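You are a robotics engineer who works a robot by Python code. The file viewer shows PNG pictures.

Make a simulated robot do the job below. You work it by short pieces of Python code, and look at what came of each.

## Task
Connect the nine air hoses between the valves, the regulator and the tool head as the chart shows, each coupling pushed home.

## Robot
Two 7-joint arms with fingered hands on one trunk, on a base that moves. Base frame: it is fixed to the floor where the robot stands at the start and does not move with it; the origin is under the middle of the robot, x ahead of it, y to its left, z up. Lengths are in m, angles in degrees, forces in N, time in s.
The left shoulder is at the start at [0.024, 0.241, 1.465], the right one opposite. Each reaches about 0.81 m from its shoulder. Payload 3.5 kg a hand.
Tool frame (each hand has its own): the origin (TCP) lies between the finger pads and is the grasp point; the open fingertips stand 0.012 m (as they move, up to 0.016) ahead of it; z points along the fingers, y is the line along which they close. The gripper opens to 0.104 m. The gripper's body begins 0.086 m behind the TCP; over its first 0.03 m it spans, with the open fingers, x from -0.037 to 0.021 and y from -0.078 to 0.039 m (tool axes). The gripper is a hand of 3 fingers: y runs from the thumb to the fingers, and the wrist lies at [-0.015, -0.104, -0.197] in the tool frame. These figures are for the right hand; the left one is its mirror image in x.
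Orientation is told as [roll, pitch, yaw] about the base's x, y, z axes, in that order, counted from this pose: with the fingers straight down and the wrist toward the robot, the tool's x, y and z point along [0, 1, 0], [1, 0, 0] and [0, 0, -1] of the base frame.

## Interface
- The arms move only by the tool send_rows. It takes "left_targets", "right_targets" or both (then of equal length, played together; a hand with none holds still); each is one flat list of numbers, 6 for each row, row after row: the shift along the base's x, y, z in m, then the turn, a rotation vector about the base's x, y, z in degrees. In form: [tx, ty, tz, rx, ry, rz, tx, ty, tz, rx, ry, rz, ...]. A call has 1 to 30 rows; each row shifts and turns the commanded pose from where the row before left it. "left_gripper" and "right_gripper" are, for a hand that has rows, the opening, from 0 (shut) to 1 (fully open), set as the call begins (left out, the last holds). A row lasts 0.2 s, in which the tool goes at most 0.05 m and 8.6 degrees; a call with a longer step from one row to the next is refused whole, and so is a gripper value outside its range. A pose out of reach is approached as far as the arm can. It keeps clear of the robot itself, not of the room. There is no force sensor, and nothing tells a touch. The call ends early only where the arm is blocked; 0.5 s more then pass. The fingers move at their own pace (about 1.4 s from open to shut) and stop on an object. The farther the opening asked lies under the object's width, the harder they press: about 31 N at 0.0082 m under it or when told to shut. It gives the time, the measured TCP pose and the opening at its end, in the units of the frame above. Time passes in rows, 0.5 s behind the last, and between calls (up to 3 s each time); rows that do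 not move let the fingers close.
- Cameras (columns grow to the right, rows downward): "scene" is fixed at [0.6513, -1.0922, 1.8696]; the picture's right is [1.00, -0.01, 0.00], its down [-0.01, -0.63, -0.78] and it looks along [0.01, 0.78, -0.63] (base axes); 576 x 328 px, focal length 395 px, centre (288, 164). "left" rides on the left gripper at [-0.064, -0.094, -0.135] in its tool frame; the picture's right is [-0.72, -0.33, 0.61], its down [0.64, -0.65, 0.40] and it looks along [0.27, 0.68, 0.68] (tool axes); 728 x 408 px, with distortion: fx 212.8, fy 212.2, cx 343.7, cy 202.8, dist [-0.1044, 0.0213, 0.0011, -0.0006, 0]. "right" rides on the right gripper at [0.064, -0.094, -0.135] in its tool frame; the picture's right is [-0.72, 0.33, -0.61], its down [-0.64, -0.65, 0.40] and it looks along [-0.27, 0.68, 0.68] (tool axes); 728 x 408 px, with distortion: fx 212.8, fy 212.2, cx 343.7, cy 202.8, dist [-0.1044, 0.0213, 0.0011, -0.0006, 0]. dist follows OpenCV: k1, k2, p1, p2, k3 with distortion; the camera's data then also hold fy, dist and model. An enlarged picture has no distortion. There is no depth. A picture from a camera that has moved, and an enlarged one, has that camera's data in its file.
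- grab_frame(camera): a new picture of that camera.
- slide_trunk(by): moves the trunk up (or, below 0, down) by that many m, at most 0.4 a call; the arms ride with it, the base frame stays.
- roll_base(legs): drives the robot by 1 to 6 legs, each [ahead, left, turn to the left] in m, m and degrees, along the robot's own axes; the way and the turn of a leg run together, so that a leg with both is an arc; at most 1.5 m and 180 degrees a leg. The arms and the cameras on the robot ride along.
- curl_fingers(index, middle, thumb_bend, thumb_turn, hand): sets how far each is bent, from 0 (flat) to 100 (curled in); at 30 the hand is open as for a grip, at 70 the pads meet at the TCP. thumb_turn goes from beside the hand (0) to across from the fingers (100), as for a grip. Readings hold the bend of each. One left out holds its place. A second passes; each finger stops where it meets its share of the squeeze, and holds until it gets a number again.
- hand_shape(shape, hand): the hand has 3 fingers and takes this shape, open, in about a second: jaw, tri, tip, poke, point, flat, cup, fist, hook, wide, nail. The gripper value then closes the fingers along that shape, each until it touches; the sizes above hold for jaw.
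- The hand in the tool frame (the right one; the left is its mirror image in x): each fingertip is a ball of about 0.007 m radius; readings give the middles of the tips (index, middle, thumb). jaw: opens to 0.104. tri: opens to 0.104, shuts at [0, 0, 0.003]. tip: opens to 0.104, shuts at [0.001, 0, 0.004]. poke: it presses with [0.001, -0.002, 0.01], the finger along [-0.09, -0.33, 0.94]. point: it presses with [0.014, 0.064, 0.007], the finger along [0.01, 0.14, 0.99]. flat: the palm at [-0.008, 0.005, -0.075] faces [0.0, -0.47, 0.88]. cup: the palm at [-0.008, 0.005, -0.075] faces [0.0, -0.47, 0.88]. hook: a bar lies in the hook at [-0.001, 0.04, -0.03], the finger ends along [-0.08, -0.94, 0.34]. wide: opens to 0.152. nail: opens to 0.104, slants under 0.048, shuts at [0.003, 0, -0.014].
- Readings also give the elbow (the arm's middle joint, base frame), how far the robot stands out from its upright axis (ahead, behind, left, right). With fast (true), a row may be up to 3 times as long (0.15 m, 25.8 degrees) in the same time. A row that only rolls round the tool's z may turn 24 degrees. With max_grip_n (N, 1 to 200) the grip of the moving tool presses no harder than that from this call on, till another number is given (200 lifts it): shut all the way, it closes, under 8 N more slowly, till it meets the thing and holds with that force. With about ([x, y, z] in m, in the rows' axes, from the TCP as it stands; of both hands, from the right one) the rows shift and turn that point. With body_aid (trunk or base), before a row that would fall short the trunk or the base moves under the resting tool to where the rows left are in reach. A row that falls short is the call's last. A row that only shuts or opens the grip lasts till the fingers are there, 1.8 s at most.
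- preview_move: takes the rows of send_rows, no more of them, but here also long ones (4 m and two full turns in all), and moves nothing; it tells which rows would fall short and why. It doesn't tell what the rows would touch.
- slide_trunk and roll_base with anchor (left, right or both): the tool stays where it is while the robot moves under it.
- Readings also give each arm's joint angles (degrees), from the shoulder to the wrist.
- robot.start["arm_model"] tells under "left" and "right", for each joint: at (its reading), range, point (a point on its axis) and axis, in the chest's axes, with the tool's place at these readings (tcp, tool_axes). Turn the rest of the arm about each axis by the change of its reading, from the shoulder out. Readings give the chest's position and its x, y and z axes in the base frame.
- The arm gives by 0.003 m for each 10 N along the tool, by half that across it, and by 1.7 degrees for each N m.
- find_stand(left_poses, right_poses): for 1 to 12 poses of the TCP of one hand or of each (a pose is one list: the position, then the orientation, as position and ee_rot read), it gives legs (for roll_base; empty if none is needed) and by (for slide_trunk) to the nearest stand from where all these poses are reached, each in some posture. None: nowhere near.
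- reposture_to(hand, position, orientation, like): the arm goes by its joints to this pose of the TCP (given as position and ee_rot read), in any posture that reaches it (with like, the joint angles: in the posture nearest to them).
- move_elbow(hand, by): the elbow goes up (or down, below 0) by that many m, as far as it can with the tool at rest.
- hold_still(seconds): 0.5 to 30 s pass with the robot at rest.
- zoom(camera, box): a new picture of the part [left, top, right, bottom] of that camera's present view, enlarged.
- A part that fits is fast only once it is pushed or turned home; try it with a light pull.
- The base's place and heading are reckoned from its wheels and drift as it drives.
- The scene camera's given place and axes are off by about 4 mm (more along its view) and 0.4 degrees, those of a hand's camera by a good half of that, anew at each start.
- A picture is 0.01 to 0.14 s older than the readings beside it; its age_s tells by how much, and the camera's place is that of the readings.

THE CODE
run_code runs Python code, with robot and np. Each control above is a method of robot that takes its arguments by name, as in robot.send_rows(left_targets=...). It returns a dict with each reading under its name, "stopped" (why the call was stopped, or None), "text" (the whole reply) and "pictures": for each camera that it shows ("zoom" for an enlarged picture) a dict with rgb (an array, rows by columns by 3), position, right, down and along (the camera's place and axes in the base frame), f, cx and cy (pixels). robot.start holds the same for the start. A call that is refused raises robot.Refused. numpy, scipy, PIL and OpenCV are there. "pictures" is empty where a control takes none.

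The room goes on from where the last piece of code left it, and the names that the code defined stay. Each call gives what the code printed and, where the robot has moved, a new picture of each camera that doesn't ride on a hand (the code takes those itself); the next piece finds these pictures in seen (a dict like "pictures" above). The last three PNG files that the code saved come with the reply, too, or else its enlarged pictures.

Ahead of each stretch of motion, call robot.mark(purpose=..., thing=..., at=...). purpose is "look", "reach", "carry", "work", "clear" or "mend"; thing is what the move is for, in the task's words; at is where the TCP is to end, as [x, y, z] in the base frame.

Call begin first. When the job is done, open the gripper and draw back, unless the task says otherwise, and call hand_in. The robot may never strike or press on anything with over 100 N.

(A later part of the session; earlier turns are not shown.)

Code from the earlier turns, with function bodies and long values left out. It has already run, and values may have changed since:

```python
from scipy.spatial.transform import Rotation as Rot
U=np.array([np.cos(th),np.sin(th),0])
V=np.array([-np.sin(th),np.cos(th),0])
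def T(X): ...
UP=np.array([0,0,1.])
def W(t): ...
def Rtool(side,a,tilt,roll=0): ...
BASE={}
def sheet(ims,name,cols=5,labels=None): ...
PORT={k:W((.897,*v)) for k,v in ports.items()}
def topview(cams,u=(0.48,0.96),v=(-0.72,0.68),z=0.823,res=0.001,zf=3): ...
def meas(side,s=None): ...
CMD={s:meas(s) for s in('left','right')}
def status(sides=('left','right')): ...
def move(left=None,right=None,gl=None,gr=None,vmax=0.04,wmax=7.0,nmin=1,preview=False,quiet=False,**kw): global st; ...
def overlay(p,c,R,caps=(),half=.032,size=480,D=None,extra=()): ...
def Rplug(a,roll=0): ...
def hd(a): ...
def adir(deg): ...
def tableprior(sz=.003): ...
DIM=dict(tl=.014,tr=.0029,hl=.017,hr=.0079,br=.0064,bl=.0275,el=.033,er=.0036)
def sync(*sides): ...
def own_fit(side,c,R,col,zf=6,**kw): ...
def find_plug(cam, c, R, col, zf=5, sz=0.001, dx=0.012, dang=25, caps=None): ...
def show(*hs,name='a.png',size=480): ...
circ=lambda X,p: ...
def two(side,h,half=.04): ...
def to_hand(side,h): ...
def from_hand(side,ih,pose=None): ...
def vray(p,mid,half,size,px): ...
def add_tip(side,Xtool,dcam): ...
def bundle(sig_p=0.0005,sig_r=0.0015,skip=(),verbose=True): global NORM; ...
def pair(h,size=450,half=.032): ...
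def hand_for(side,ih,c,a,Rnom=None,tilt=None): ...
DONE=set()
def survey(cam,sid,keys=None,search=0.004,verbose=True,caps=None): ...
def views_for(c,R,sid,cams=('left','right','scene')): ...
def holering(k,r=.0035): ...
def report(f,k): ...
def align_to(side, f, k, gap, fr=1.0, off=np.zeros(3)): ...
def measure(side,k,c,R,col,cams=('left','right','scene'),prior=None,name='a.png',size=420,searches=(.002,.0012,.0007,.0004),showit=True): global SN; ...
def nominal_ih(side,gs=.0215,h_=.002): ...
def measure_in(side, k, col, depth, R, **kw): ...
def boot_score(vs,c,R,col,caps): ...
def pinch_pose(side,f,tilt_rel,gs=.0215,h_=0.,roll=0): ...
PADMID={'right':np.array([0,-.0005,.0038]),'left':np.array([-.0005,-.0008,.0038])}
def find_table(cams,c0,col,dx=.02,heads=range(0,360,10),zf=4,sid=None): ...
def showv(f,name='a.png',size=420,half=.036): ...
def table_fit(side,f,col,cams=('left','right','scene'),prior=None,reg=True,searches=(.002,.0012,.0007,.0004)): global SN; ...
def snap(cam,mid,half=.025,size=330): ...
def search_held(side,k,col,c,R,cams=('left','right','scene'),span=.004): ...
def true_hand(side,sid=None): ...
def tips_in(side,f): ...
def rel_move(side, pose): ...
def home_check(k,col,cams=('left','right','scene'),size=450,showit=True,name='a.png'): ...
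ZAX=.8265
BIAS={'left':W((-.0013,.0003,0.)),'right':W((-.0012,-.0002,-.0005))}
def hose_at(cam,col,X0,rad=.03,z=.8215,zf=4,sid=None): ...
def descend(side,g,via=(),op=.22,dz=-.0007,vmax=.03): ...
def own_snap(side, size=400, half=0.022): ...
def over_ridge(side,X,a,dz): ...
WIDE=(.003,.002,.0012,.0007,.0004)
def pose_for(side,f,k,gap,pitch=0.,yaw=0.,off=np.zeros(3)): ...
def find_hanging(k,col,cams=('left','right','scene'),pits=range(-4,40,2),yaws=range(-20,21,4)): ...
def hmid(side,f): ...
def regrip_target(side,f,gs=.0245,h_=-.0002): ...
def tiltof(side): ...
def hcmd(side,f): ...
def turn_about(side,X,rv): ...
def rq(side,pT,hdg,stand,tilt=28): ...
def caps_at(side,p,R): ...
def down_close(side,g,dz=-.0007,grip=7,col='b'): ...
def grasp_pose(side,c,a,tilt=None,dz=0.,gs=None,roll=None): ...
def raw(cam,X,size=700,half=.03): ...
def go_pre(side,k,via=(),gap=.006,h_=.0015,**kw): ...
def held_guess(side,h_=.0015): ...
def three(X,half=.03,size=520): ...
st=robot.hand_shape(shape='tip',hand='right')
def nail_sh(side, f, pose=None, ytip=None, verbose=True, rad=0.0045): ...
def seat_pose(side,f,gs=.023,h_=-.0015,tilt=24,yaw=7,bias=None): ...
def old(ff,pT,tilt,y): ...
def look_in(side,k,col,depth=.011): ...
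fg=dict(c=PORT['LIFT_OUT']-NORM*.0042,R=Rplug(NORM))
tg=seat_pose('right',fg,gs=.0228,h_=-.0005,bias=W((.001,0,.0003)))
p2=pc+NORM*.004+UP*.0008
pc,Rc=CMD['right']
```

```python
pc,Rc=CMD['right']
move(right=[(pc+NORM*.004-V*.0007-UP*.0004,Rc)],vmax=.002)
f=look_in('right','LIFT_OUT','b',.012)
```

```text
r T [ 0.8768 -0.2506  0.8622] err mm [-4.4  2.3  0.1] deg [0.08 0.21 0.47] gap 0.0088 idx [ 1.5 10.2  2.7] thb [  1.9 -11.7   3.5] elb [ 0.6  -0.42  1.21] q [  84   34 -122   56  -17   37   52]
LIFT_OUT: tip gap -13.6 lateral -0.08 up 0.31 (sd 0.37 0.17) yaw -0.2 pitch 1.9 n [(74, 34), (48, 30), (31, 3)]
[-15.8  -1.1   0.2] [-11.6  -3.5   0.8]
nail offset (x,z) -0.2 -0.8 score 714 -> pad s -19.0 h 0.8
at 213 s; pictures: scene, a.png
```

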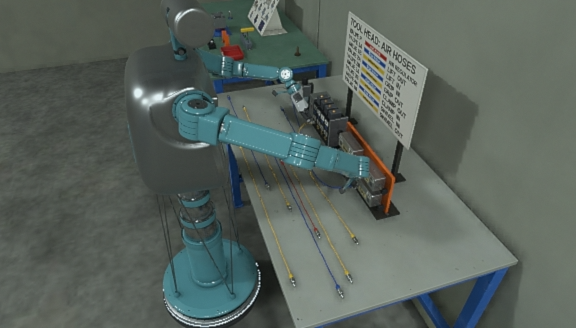

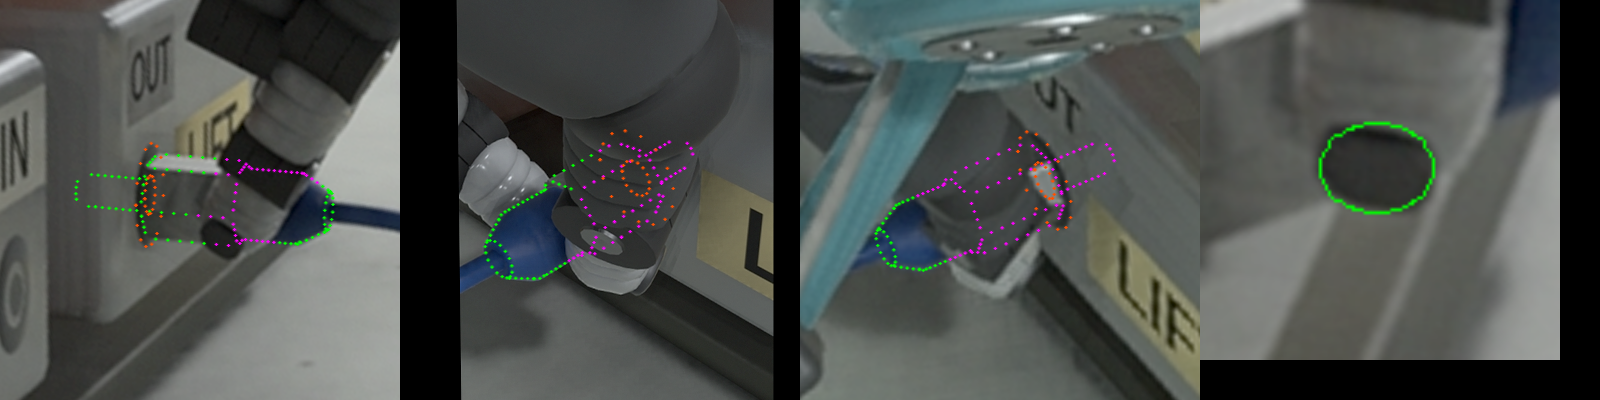

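```python
def pull(side,k,col,back=.0095,lat=.0032,dz=0.):
    pc,Rc=CMD[side]; m=1 if side=='right' else -1
    move(**{side:[(pc-NORM*back+V*lat*m+UP*dz,Rc)],'g'+side[0]:0},vmax=.004,max_grip_n=14)
    return look_in(side,k,col,.013)
f=pull('right','LIFT_OUT','b')
```

```text
r T [ 0.8727 -0.2499  0.8619] err mm [ 1.  -0.2 -0.2] deg [-0.08 -0.21 -0.33] gap 0.0092 idx [ 1.2 11.5  3.5] thb [ -0.7 -12.8   3.1] elb [ 0.6  -0.42  1.21] q [  84   35 -122   60  -18   34   53]
LIFT_OUT: tip gap -13.7 lateral 0.09 up 0.32 (sd 0.37 0.17) yaw 0.9 pitch 0.4 n [(69, 28), (44, 33), (24, 13)]
[-20.7   1.   -0.5] [-21.2   0.2   0.2]
nail offset (x,z) -1.2 -1.0 score 667 -> pad s -21.8 h 0.2
at 214 s; pictures: scene, a.png
```

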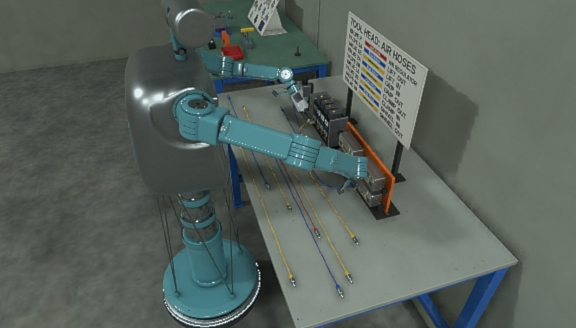

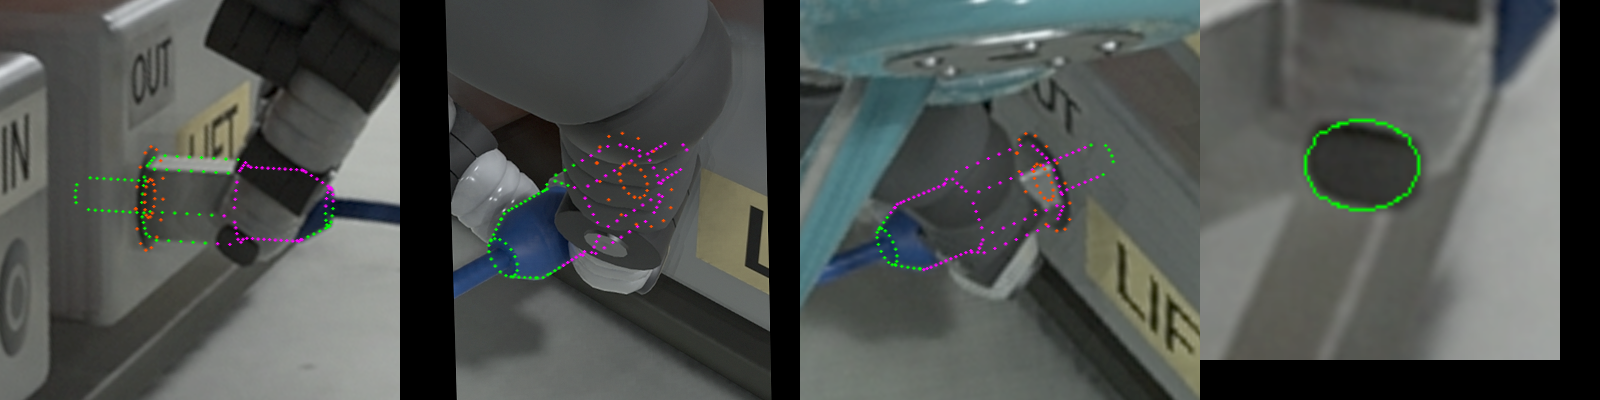

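```python
DONE.add('LIFT_OUT'); GS=.0215; ROLL=2
gY3=find_table(('left','right','scene'),W((0.704,0.128,ZAX)),'y',dx=.012,heads=range(70,111,4),zf=6)
pg,Rg=grasp_pose('left',gY3['c'],gY3['R'][:,0]); print(T(pg))
pc,Rc=CMD['right']; pl,Rl=CMD['left']
robot.mark(purpose='clear',thing='blue hose coupling at LIFT OUT',at=[float(x) for x in pc+UP*.025-NORM*.01])
move(right=[(pc,Rc)],gr=.22,max_grip_n=200,nmin=1,quiet=True)
robot.mark(purpose='reach',thing='yellow hose coupling for valve 4B',at=[float(x) for x in pg])
wl=[(W((0.80,0.185,0.89)),Rtool('left',adir(35),28)),(pg+UP*.035+U*.008,Rtool('left',adir(84),28)),(pg+UP*.018,Rg)]
wr=[(pc+UP*.02-NORM*.006,Rc),(pc+UP*.028-NORM*.014,Rtool('right',NORM,25))]
move(left=wl,right=wr,gl=.2,vmax=.035)
gY3=table_fit('left',gY3,'y',prior=tableprior(.002),searches=WIDE); print(hcmd('left',gY3),hmid('left',gY3)); showv(gY3,'a.png',size=450)
```

```text
coarse 18.4 c [0.7046 0.1518 0.8256] head 89.9 pitch -1.7 roll 1.0 n [(124, 85), (103, 19), (112, 0)] sd [0.04 0.09 0.09]
[0.7052 0.129  0.8326]
l T [0.7049 0.13   0.8498] err mm [-0.3  1.  -0.8] deg [0.   0.   0.35] gap 0.0176 idx [ 0.1 17.2  3. ] thb [ -0.4 -17.6   2.8] elb [0.42 0.27 0.99] q [ 16  15 -50 109 -28 -96  36]
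r T [ 0.8581 -0.251   0.8903] err mm [ 0.3 -1.4  0.2] deg [ 0.1  -0.3  -0.04] gap 0.0212 idx [ 0.3 18.   4.2] thb [ -0.3 -18.    3.3] elb [ 0.59 -0.45  1.25] q [  92   41 -129   76  -19   21   62]
c [0.7055 0.1516 0.8254] head 87.2 pitch -2.9 roll -2.7 n [(74, 46), (104, 42), (98, 0)] sd [0.06 0.08 0.11] [array([-20. , -17. ,  20.7]), array([-22.3,  17.7,  19.4])]
[-22.1   1.2  20.5] [-21.    1.   19.1]
at 219 s; pictures: scene, a.png
```

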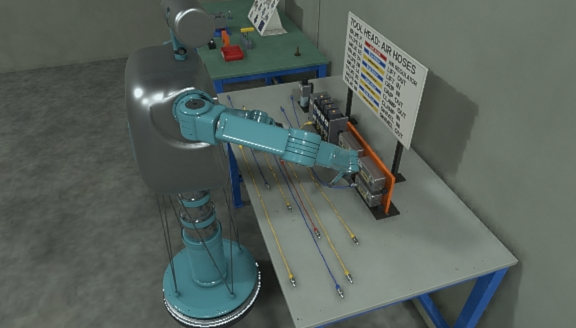

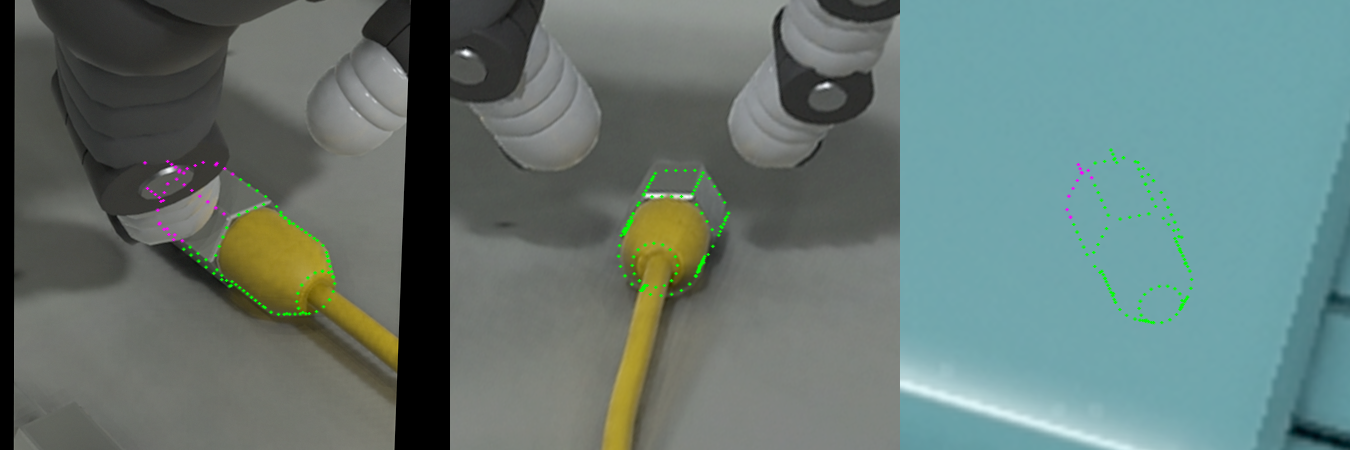

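```python
def grab(side,g,col,down=None,grip=7.5,gs=None,lift=.012,hmin=.0014):
    pc,Rc=CMD[side]; gs=gs or GS; a=g['R'][:,0]*np.array([1,1,0]); a/=np.linalg.norm(a); Rp=Rplug(a)
    Xb=g['c']-g['R'][:,0]*gs
    pp,RR=true_hand(side); pr,Rr=meas(side); now=.5*(pp+RR@PADMID[side])+.5*(pr+Rr@PADMID[side])
    Rg=grasp_pose(side,g['c'],a)[1]; d=Xb+UP*hmin-now
    if down: d[2]=-down
    pg=pc+Rc@PADMID[side]+d-Rg@PADMID[side]; print('shift',(T(d)*1000).round(1))
    move(**{side:[(pg+UP*.008,Rg),(pg,Rg)]},vmax=.009)
    move(**{side:[(pg,Rg)],'g'+side[0]:0},max_grip_n=grip,nmin=4)
    h=table_fit(side,g,col,prior=tableprior(.002),searches=WIDE); ih=to_hand(side,h)
    I0=[overlay(q,h['c'],h['R'],h['caps'],size=400,half=.03) for q in h['vs']]
    return h,ih,I0
def rows(side,ds,**kw):
    global st
    a=[float(x) for d in ds for x in list(d)+[0,0,0]]
    st=robot.send_rows(**{side+'_targets':a},**kw); BASE.clear(); CMD[side]=(CMD[side][0]+np.sum(ds,0),CMD[side][1])
    if st['stopped']: print('STOPPED',st['stopped'])
    status([side])
def liftup(side,ih,col,I0=()):
    rows(side,[UP*z for z in(.0012,.0014,.002,.0035,.005)])
    c_,R_=from_hand(side,ih); h=table_fit(side,dict(c=c_,R=R_),col,searches=WIDE); print(hmid(side,h))
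    I1=[overlay(q,h['c'],h['R'],h['caps'],size=400,half=.03) for q in h['vs']]
    sheet(list(I0)+I1,'a.png',max(len(I1),len(I0))); return h
h,ih,I0=grab('left',gY3,'y')
h=liftup('left',ih,'y',I0)
```

```text
shift [  0.6  -1.3 -18. ]
l T [0.703  0.1286 0.8334] err mm [-2.7  0.9  0.8] deg [ 0.09 -0.2   0.03] gap 0.0176 idx [ 0.1 17.2  3. ] thb [ -0.4 -17.6   2.8] elb [0.42 0.27 0.99] q [ 16  16 -51 107 -27 -91  37]
l T [0.7038 0.1285 0.8336] err mm [-1.9  0.9  1. ] deg [ 0.09 -0.2   0.03] gap 0.0072 idx [-1.2 10.9  4. ] thb [  1.1 -13.1   2.8] elb [0.42 0.27 0.99] q [ 16  16 -51 107 -27 -91  37]
c [0.7056 0.1513 0.8254] head 84.0 pitch -1.8 roll 0.2 n [(49, 30), (68, 20), (75, 0)] sd [0.14 0.1  0.19] [array([-20.9, -11.4,   3.6]), array([-20.8,  12.7,   4.8])]
l T [0.7045 0.1283 0.8467] err mm [-1.2  0.7  1. ] deg [ 0.09 -0.2   0.03] gap 0.0072 idx [-1.2 10.9  4. ] thb [  1.1 -13.1   2.8] elb [0.42 0.27 0.99] q [ 16  16 -50 109 -27 -93  35]
c [0.7069 0.1517 0.8388] head 83.6 pitch -1.8 roll 8.0 n [(48, 31), (66, 29), (70, 0)] sd [0.15 0.09 0.19] [array([-21.6, -10.8,   3.6]), array([-21.8,  13.3,   4.8])]
[-21.9   0.9   3.6]
at 223 s; pictures: scene, a.png
```

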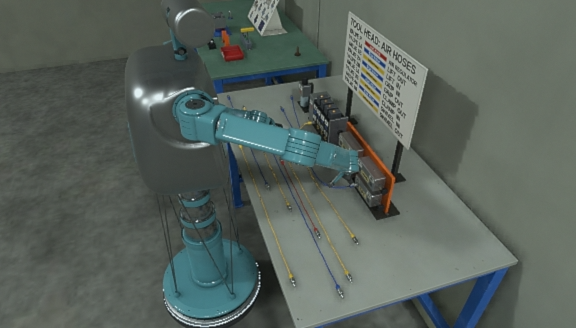

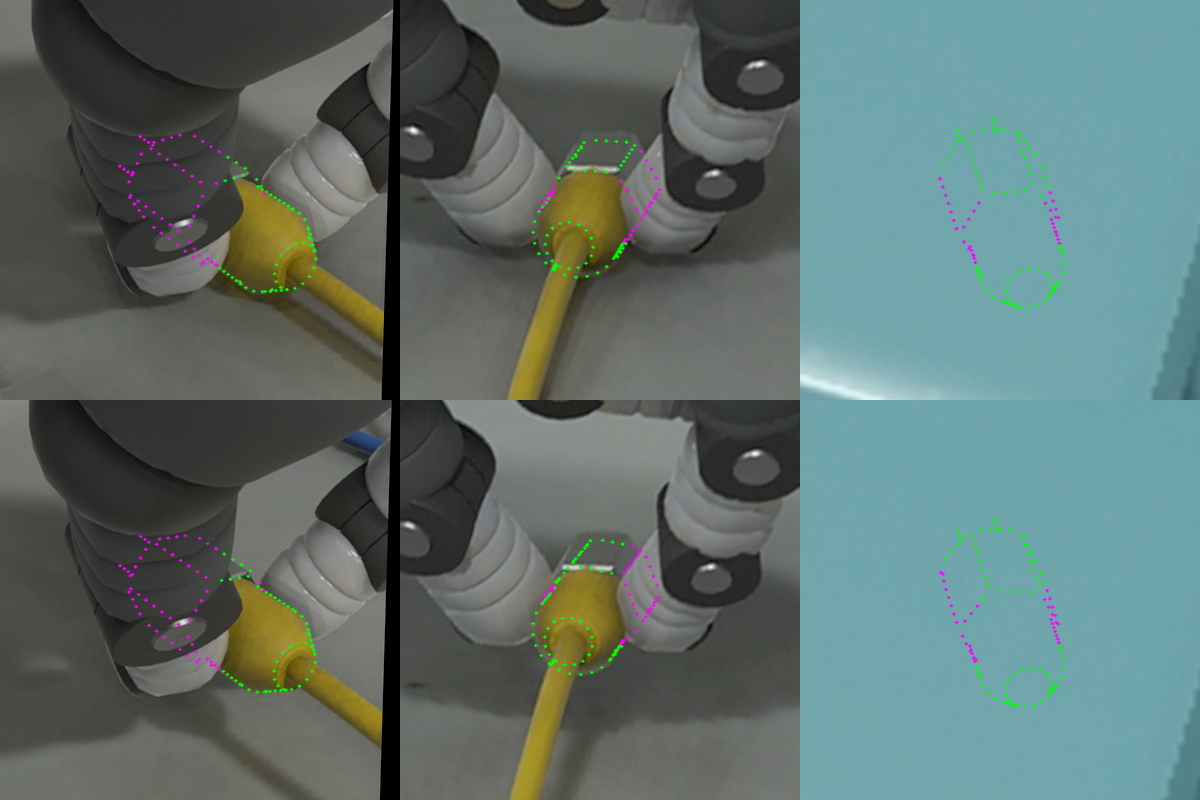

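```python
def carry(side,k,col,via,vmax=.022,wmax=6,gap=.006,h_=.002):
    wp=go_pre(side,k,via=via,gap=gap,h_=h_)
    robot.mark(purpose='carry',thing={'y':'yellow','b':'blue','r':'red'}[col]+' hose coupling to '+k.replace('_',' '),at=[float(x) for x in wp[-1][0]])
    move(**{side:wp},vmax=vmax,wmax=wmax)
    c_,R_=held_guess(side,h_)
    f=measure(side,k,c_,R_,col,searches=WIDE,size=400,showit=False); print(hmid(side,f),hcmd(side,f))
    r,im=nail_sh(side,f); sheet(f['ims']+[im],'a.png',4); return f
BIAS['left']=W((-.001,.0005,.0003))
f=carry('left','4B','y',[(W((0.735,0.128,0.878)),Rtool('left',adir(68),28)),(W((0.795,0.098,0.885)),Rtool('left',adir(25),28))])
```

```text
l T [0.8527 0.0698 0.8658] err mm [-2.  -0.3  0.8] deg [-0.    0.    0.08] gap 0.0055 idx [ 0.  11.3  5. ] thb [  0.3 -13.1   2.6] elb [0.56 0.34 1.1 ] q [ 52  30 -65  78  73 -40 -67]
4B: tip gap 6.7 lateral 0.17 up 0.06 (sd 0.23 0.12) yaw 0.2 pitch 2.2 n [(47, 23), (73, 50), (46, 23)]
[-22.1  -0.2   4.3] [-20.7  -0.    3.2]
nail offset (x,z) 0.4 0.6 score 541 -> pad s -21.1 h 3.4
at 227 s; pictures: scene, a.png
```

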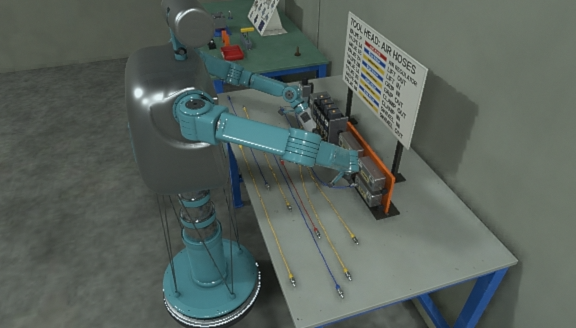

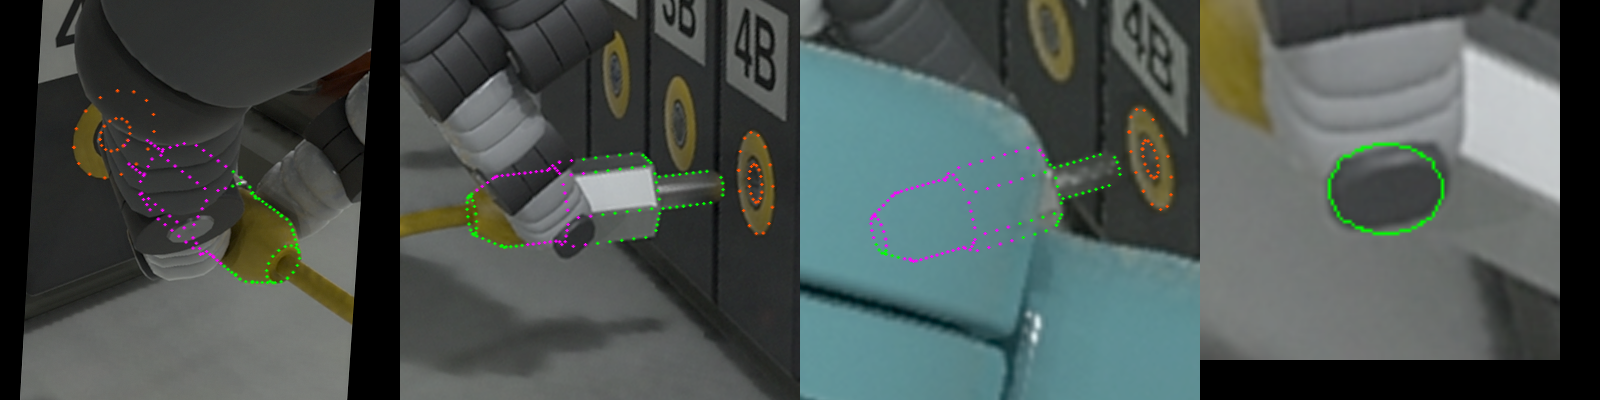

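```python
def start_in(side,k,col,f,depth=.0068,pitch=3.5,grip=10):
    t1,_=pose_for(side,f,k,.0015,pitch=2.5); t2,pred=pose_for(side,f,k,-depth,pitch=pitch)
    robot.mark(purpose='work',thing={'y':'yellow','b':'blue','r':'red'}[col]+' hose coupling into '+k.replace('_',' '),at=[float(x) for x in t2[0]+NORM*.007])
    move(**{side:[t1,t2],'g'+side[0]:0},vmax=.003,wmax=2,max_grip_n=grip)
    h=measure_in(side,k,col,.006,pred[1],size=400,showit=False); print(hmid(side,h),hcmd(side,h))
    r,im=nail_sh(side,h); sheet(h['ims']+[im],'a.png',4); h['nail']=r; return h
f=start_in('left','4B','y',f)
```

```text
l T [0.8651 0.0702 0.8633] err mm [-3.   0.3 -0.8] deg [ 0.09  0.34 -0.19] gap 0.008 idx [-1.1  9.8  4.4] thb [  0.3 -13.1   2.6] elb [0.56 0.33 1.1 ] q [ 53  28 -65  74  75 -40 -72]
4B: tip gap -4.0 lateral 0.49 up -0.02 (sd 0.25 0.13) yaw 0.1 pitch 4.9 n [(49, 29), (74, 32), (44, 18)]
[-20.3  -0.6   3. ] [-17.8  -0.5   3.9]
nail offset (x,z) 0.6 0.0 score 390 -> pad s -19.5 h 3.2
at 228 s; pictures: scene, a.png
```

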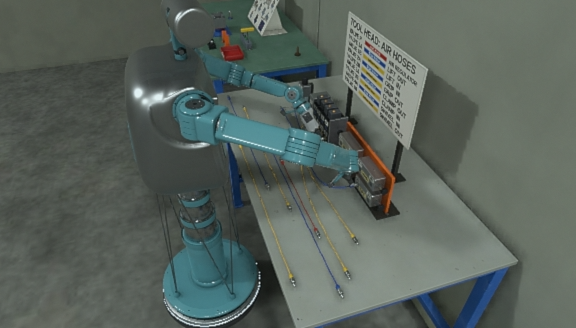

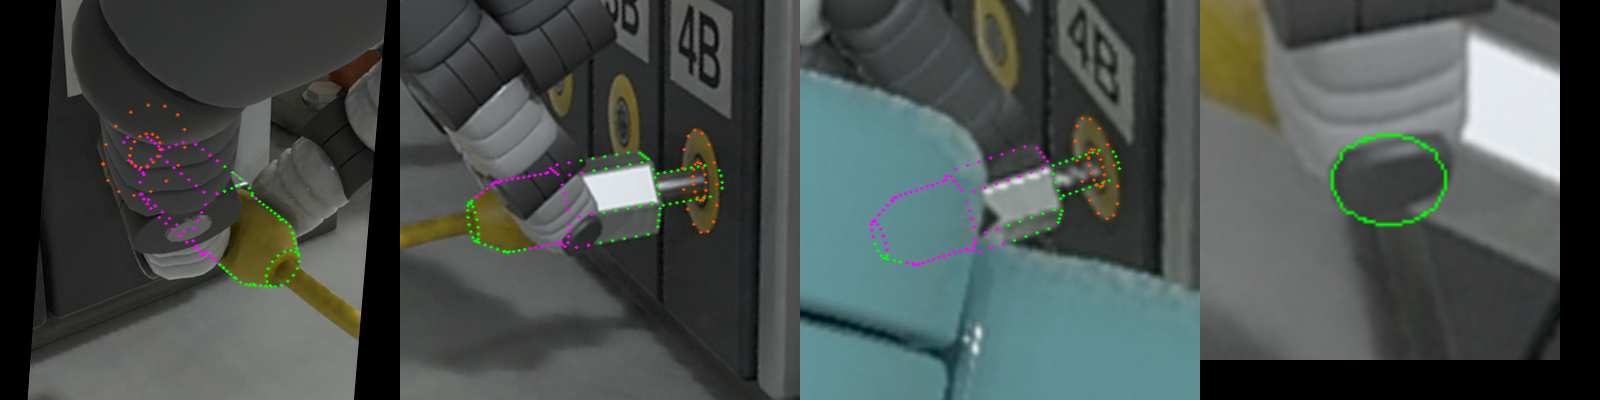

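```python
status(['left'])
def hang_pitch(d): return np.interp(d*1000,[2.5,4,6.1,8.7,10],[10.2,7.3,4.6,2.1,1.2])
def depth_of(f,k): return (f['c']+f['R'][:,0]*DIM['tl']-PORT[k])@NORM
def pitch_of(f): return np.degrees(np.arcsin(f['R'][2,0]))
def seat_look(side,k,col,f,size=400):
    h=measure(side,k,f['c'],f['R'],col,size=size,showit=False,searches=WIDE); print(hmid(side,h),hcmd(side,h))
    r,im=nail_sh(side,h); sheet(h['ims']+[im],'a.png',4); h['nail']=r; return h
HT=.5; ST=-20.5
def loosen(side,k,col,f,op=.17):
    pc,Rc=CMD[side]; m=1 if side=='right' else -1; d=depth_of(f,k); hp=hang_pitch(d)
    drop=max(0,np.radians(hp-pitch_of(f)))*(.0345-d/2)
    Rn=Rtool(side,adir(hd(NORM)+7*m),23+hp)
    X=pc+Rc@PADMID[side]-UP*(drop+(f['nail'][2]-HT)/1000)+NORM*((ST-f['nail'][0])/1000+.0003)
    move(**{side:[(X-Rn@PADMID[side],Rn)],'g'+side[0]:op},max_grip_n=200,vmax=.003,wmax=3,nmin=3)
    a=NORM*np.cos(np.radians(hp))+UP*np.sin(np.radians(hp))
    return seat_look(side,k,col,dict(c=PORT[k]+a*(d-DIM['tl']),R=Rplug(a)))
f=loosen('left','4B','y',f)
```

```text
l T [0.8651 0.0702 0.8633] err mm [-3.   0.3 -0.8] deg [ 0.09  0.34 -0.19] gap 0.008 idx [-1.1  9.8  4.4] thb [  0.3 -13.1   2.6] elb [0.56 0.33 1.1 ] q [ 53  28 -65  74  75 -40 -72]
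l T [0.865  0.0709 0.8612] err mm [-2.2  0.7  1.2] deg [-0.22 -0.11 -0.03] gap 0.0166 idx [-1.5 15.4  4.5] thb [ -0.1 -17.3   2. ] elb [0.56 0.33 1.1 ] q [ 53  28 -63  70  84 -42 -87]
4B: tip gap -3.5 lateral -0.13 up 0.14 (sd 0.21 0.10) yaw 0.1 pitch 5.6 n [(61, 40), (66, 33), (45, 28)]
[-19.4  -0.1   2.1] [-18.4   0.2   0.1]
nail offset (x,z) 1.2 1.4 score 400 -> pad s -20.5 h 0.7
at 230 s; pictures: scene, a.png
```

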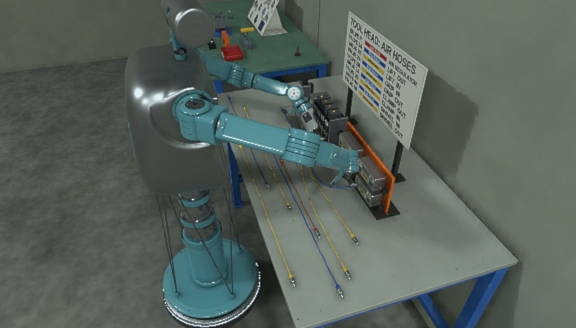

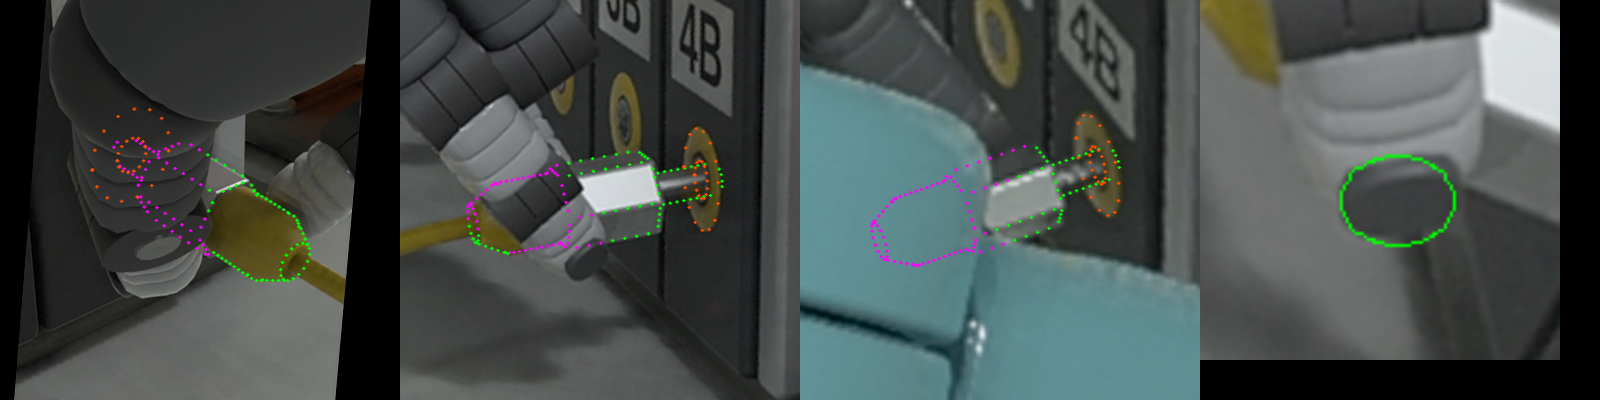

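```python
def clamp(side,k,col,f,grip=24):
    move(**{side:[CMD[side]],'g'+side[0]:0},max_grip_n=grip,nmin=2,quiet=True)
    return seat_look(side,k,col,f)
f=clamp('left','4B','y',f)
def push1(side,k,col,f,adv=.009,lat=.0015,pitch=1.):
    m=1 if side=='right' else -1; d=depth_of(f,k)
    t1,pred=pose_for(side,f,k,-d-.0015,pitch=pitch); tipoff=f['c']+f['R'][:,0]*DIM['tl']-PORT[k]; tipoff-=NORM*(tipoff@NORM)
    p1=t1[0]+tipoff*.7
    move(**{side:[(p1,t1[1]),(p1+NORM*(adv-.0015)-V*lat*m,t1[1])]},vmax=.003,wmax=3)
    return look_in(side,k,col,.011)
if -.8<f['nail'][2]<1.6: f=push1('left','4B','y',f,adv=.011)
```

```text
4B: tip gap -4.4 lateral 3.11 up -0.92 (sd 0.67 0.32) yaw 2.2 pitch 4.0 n [(32, 0), (75, 13), (45, 13)]
[-21.   -0.5   0.6] [-19.2  -1.9   0.3]
nail offset (x,z) 0.4 -0.6 score 297 -> pad s -22.9 h 2.2
at 231 s; pictures: scene, a.png
```

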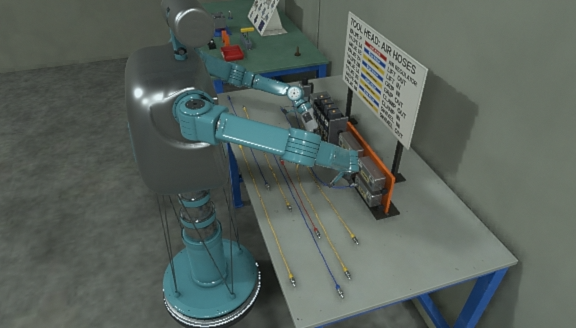

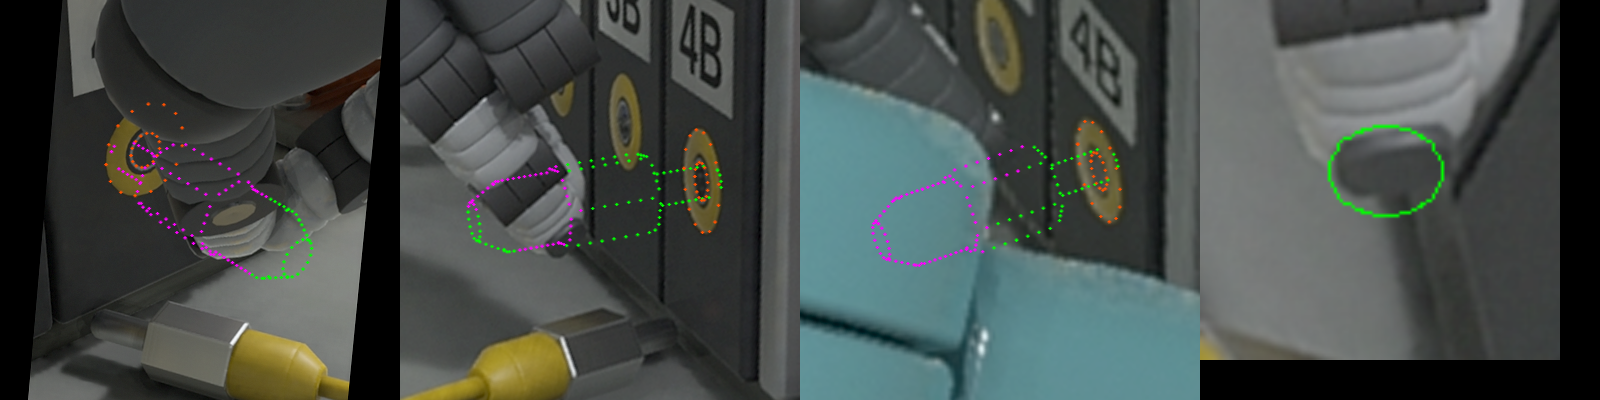

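```python
g=find_table(('left','right'),W((0.862,0.072,ZAX)),'y',dx=.022,heads=range(-30,61,6),zf=5)
g=table_fit('left',g,'y',cams=('left','right'),prior=tableprior(.0015),searches=WIDE); print(T(g['c']-g['R'][:,0]*GS))
ims=topview(['left','right'],u=(.72,.92),v=(-.1,.25),res=.0005)
sheet([overlay(q,g['c'],g['R'],g['caps'],size=400,half=.04) for q in g['vs']]+ims,'a.png',2)
```

```text
coarse 26.7 c [0.883  0.0785 0.8268] head 23.5 pitch -0.6 roll -0.5 n [(118, 57), (114, 64)] sd [0.06 0.07 0.05]
c [0.8828 0.0798 0.8264] head 23.6 pitch -0.4 roll -0.6 n [(118, 63), (114, 70)] sd [0.06 0.06 0.04] [array([-24.1,  -5.8,  31.9]), array([-16.3,   8.7,  31.8])]
[0.8631 0.0712 0.8265]
at 231 s; pictures: a.png
```

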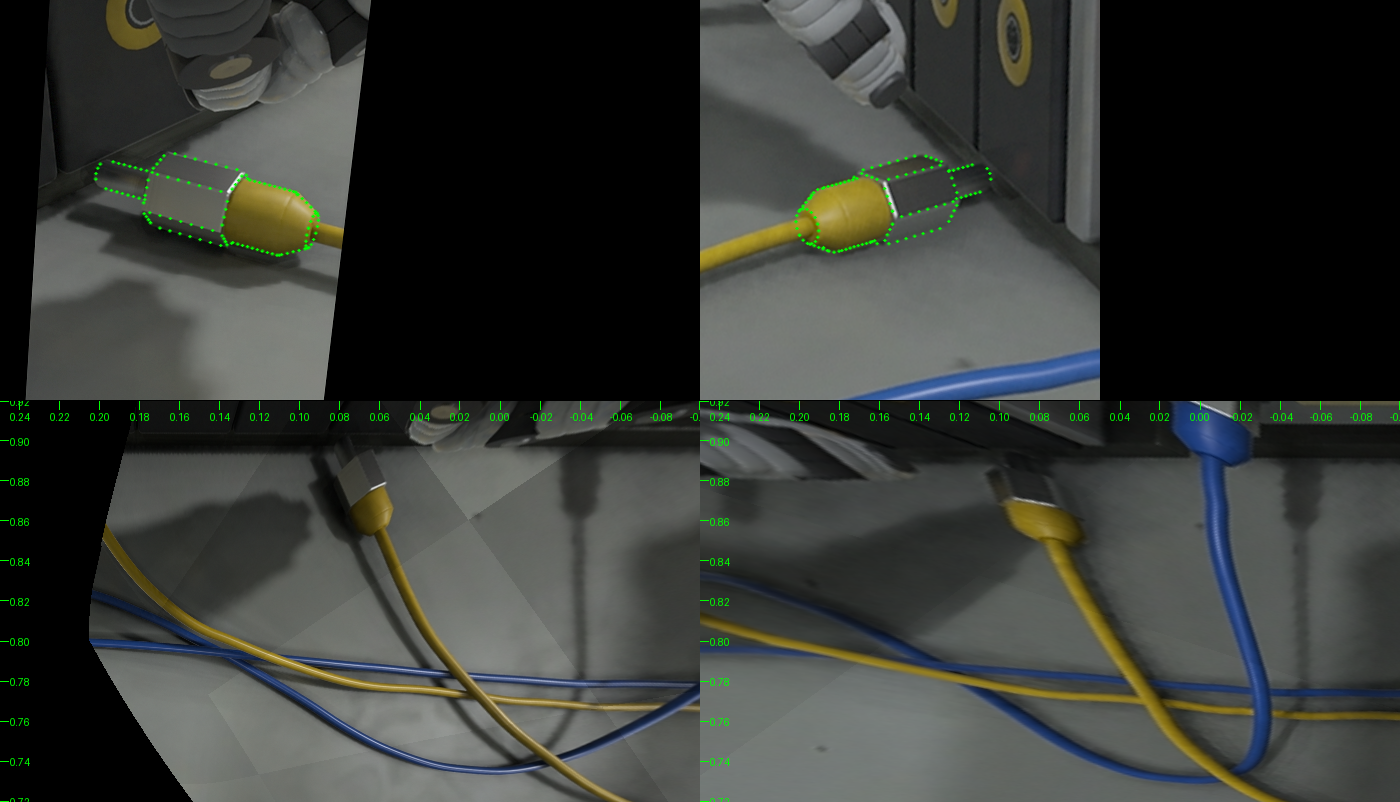

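```python
pg,Rg=grasp_pose('left',g['c'],g['R'][:,0]); pg=pg-BIAS['left']
robot.mark(purpose='mend',thing='yellow hose coupling for valve 4B',at=[float(x) for x in pg])
move(left=[(pg+UP*.016,Rg)],gl=.2,max_grip_n=200,vmax=.01,nmin=4)
g=table_fit('left',g,'y',cams=('left','right'),prior=tableprior(.0015)); print(hcmd('left',g),hmid('left',g))
h,ih,I0=grab('left',g,'y',hmin=.0014)
r,im=nail_sh('left',h)
h=liftup('left',ih,'y',I0); r,im=nail_sh('left',h)
```

```text
l T [0.8604 0.0717 0.8473] err mm [-2.8  2.2 -1. ] deg [ 0.09  0.04 -0.01] gap 0.0178 idx [-0.3 16.3  4.2] thb [  0.1 -17.6   2.9] elb [0.53 0.32 1.06] q [ 44  26 -60  82  36 -40 -25]
c [0.8829 0.0797 0.8263] head 23.8 pitch -0.3 roll -0.9 n [(72, 33), (96, 57)] sd [0.08 0.09 0.07] [array([-21.1, -16.4,  17.3]), array([-21.2,  17.5,  17.5])]
[-21.6   0.2  18.6] [-21.4   0.7  17. ]
shift [  1.   -1.2 -15.7]
l T [0.8618 0.0695 0.8323] err mm [-2.3  1.2 -0.3] deg [ 0.09  0.04 -0.23] gap 0.0187 idx [-0.3 16.3  4.2] thb [  0.1 -17.6   2.9] elb [0.53 0.31 1.06] q [ 44  25 -61  78  36 -37 -26]
l T [0.8618 0.0699 0.8318] err mm [-2.3  1.6 -0.8] deg [ 0.09  0.04 -0.23] gap 0.0093 idx [-0.8 10.4  3.9] thb [  0.7 -14.1   3.4] elb [0.53 0.31 1.06] q [ 44  25 -61  78  36 -37 -26]
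c [0.8825 0.0804 0.8265] head 22.2 pitch 0.2 roll -1.2 n [(45, 27), (65, 52), (34, 0)] sd [0.09 0.12 0.08] [array([-22.3, -12. ,   1.1]), array([-21.8,  12.5,   1.4])]
nail offset (x,z) -2.4 0.4 score 261 -> pad s -23.3 h 0.9
l T [0.8613 0.0699 0.845 ] err mm [-2.8  1.7 -0.7] deg [ 0.09  0.04 -0.23] gap 0.0093 idx [-0.8 10.4  3.9] thb [ -0.3 -14.3   3.3] elb [0.54 0.32 1.06] q [ 44  26 -60  81  36 -39 -26]
c [0.8816 0.0808 0.839 ] head 22.9 pitch -0.2 roll -1.7 n [(44, 27), (66, 54), (36, 1)] sd [0.08 0.12 0.08] [array([-22.3, -13. ,   2.9]), array([-22.4,  11.7,   2.8])]
[-22.2  -1.8   2.8]
nail offset (x,z) -2.2 1.4 score 237 -> pad s -22.7 h 0.6
at 237 s; pictures: scene, a.png
```

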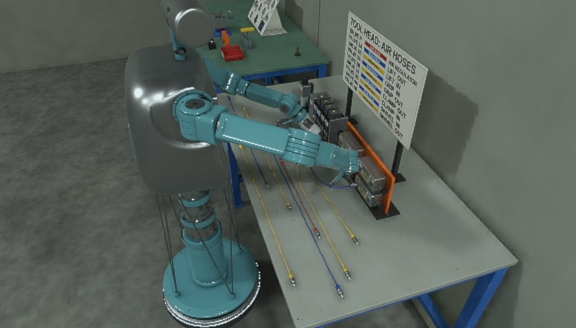

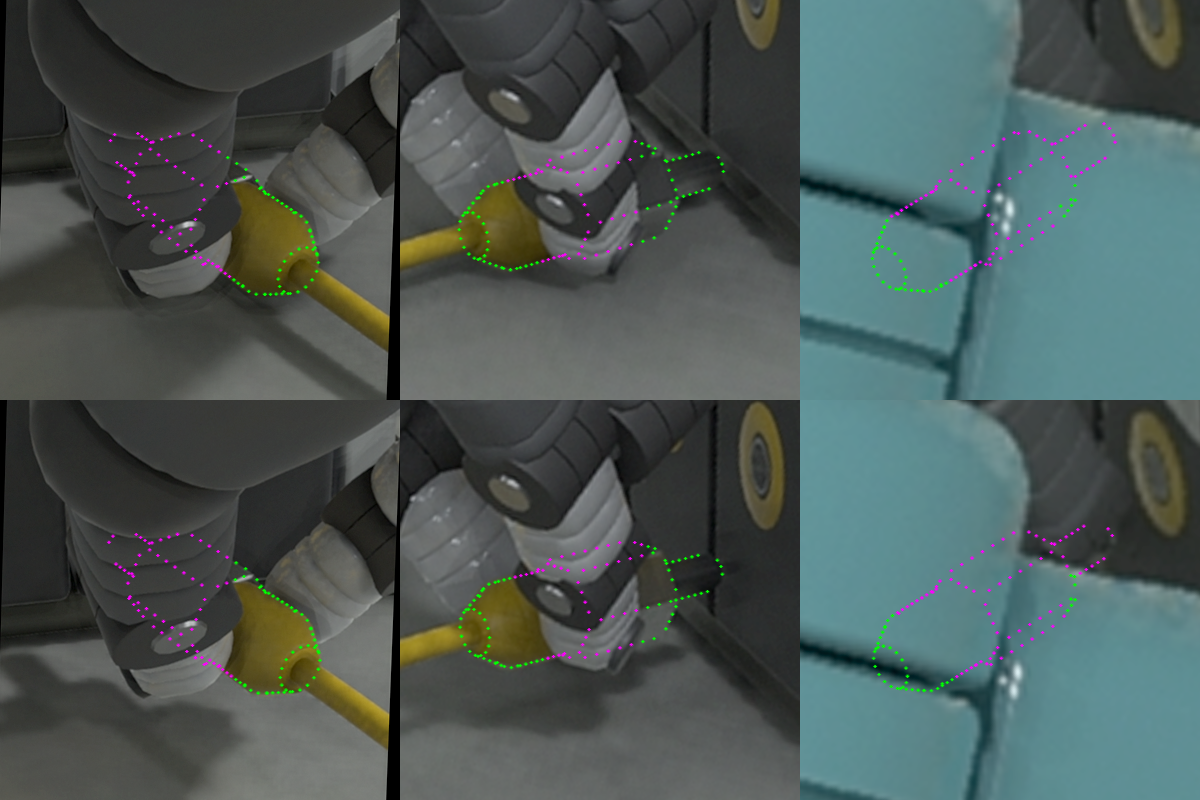

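```python
pc,Rc=CMD['left']
tg,pred=pose_for('left',h,'4B',.005,pitch=1.5)
robot.mark(purpose='carry',thing='yellow hose coupling to 4B',at=[float(x) for x in tg[0]])
move(left=[(pc-U*.008+UP*.008,Rot.from_rotvec(UP*-.12).as_matrix()@Rc),tg],vmax=.008,wmax=5)
f=seat_look('left','4B','y',dict(c=pred[0],R=pred[1]))
```

```text
l T [0.8538 0.0678 0.8658] err mm [-2.4  1.3  0.4] deg [-0.13 -0.06  0.01] gap 0.0093 idx [-0.8 10.4  3.9] thb [ -0.3 -14.3   3.3] elb [0.55 0.34 1.1 ] q [ 53  31 -69  78  75 -35 -67]
4B: tip gap 4.8 lateral -0.84 up 1.08 (sd 0.25 0.11) yaw 1.4 pitch 2.9 n [(45, 30), (74, 42), (48, 14)]
[-22.7  -2.8   4.3] [-20.9  -1.9   3.1]
nail offset (x,z) 1.4 1.2 score 510 -> pad s -20.5 h 3.4
at 239 s; pictures: scene, a.png
```

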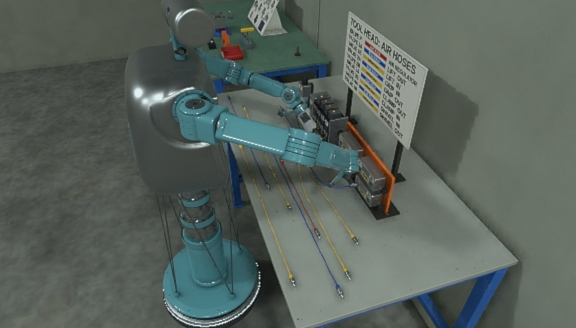

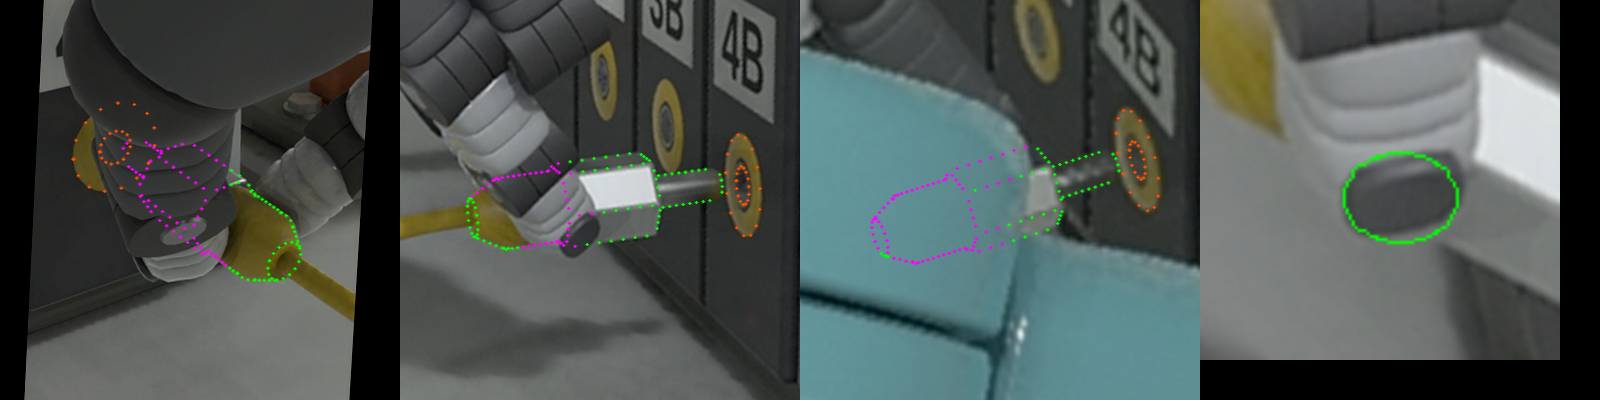

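```python
f=start_in('left','4B','y',f,depth=.009,pitch=2.5,grip=12)
```

```text
l T [0.8651 0.0696 0.8633] err mm [-4.9  1.4 -1.2] deg [-0.09  0.16  0.06] gap 0.0073 idx [-1.3  7.8  3. ] thb [ -1.  -12.8   2.9] elb [0.56 0.33 1.1 ] q [ 54  29 -68  73  81 -37 -74]
4B: tip gap -2.9 lateral 2.08 up -0.72 (sd 0.40 0.16) yaw 2.1 pitch 5.5 n [(43, 29), (78, 30), (51, 4)]
[-19.2  -1.9   3.5] [-14.6  -2.9   5. ]
nail offset (x,z) 0.2 1.4 score 431 -> pad s -18.5 h 3.2
at 240 s; pictures: scene, a.png
```

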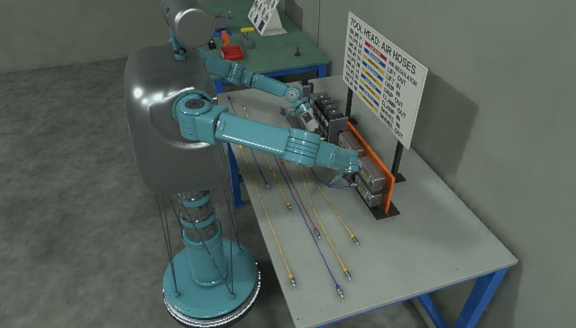

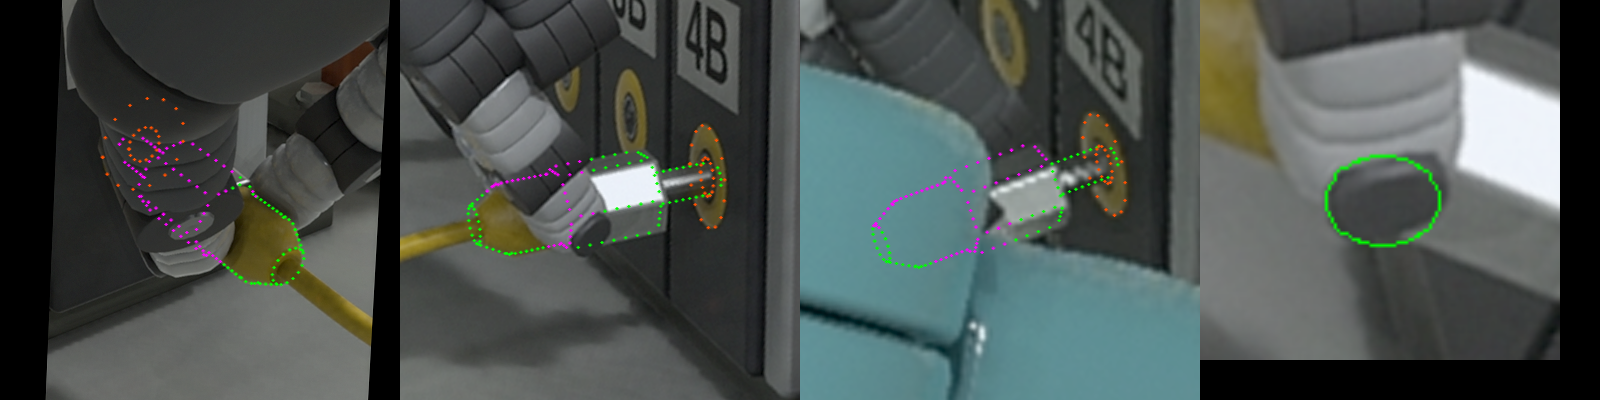

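```python
def boreprior(k,sd=.0002):
    def pr(c,R):
        a=R[:,0]; t=((PORT[k]+NORM*.0015-c)@NORM)/(a@NORM); e=c+a*t-PORT[k]
        return np.array([(e@np.cross(UP,NORM))/sd,(e[2]-.00015)/sd])
    return pr
f=measure_in('left','4B','y',.006,Rplug(NORM*np.cos(.07)+UP*np.sin(.07)),size=400,prior=boreprior('4B'),showit=False); print(hmid('left',f),hcmd('left',f))
r,im=nail_sh('left',f); f['nail']=r; sheet(f['ims']+[im],'a.png',4)
```

```text
4B: tip gap -3.6 lateral 0.02 up 0.31 (sd 0.16 0.10) yaw -0.3 pitch 7.7 n [(45, 27), (83, 37), (61, 24)]
[-19.8  -1.2   3.8] [-15.1  -2.1   5.2]
nail offset (x,z) 0.6 1.2 score 431 -> pad s -18.2 h 3.7
at 240 s; pictures: a.png
```

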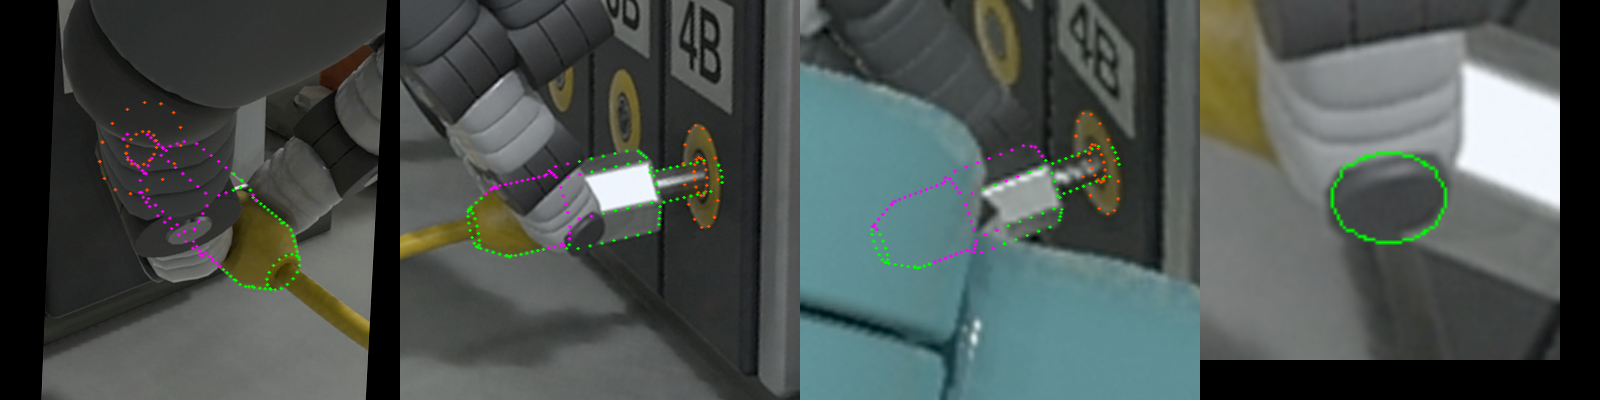

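```python
def seat_look(side,k,col,f,size=400,bore=True):
    h=measure(side,k,f['c'],f['R'],col,size=size,showit=False,searches=WIDE,prior=boreprior(k) if bore else None); print(hmid(side,h),hcmd(side,h))
    r,im=nail_sh(side,h); sheet(h['ims']+[im],'a.png',4); h['nail']=r; return h
def look_in(side,k,col,depth=.011,R=None):
    f=measure_in(side,k,col,depth,Rplug(NORM) if R is None else R,size=400,showit=False,prior=boreprior(k,.0003)); print(hmid(side,f),hcmd(side,f))
    r,im=nail_sh(side,f); sheet(f['ims']+[im],'a.png',4); f['nail']=r; return f
HT=.3
pc,Rc=CMD['left']
Rn=Rtool('left',adir(hd(NORM)-7),30); X=pc+Rc@PADMID['left']-UP*.0043-NORM*.0045+V*.0012
move(left=[(pc-NORM*.003,Rc),(X-Rn@PADMID['left'],Rn)],gl=.17,max_grip_n=200,vmax=.003,wmax=3,nmin=3)
f=seat_look('left','4B','y',f)
```

```text
l T [0.8623 0.0712 0.8603] err mm [-3.1  1.7  0.1] deg [-0.03 -0.2  -0.04] gap 0.0166 idx [-0.2 14.7  4.7] thb [ -0.8 -15.3   2.9] elb [0.56 0.33 1.11] q [ 54  29 -67  70  86 -40 -86]
4B: tip gap -3.5 lateral -0.03 up 0.26 (sd 0.16 0.09) yaw 0.4 pitch 6.7 n [(51, 29), (66, 35), (52, 23)]
[-22.2   0.8   1.4] [-20.1  -0.4   0.9]
nail offset (x,z) 1.8 1.2 score 452 -> pad s -22.8 h 0.9
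at 241 s; pictures: scene, a.png
```

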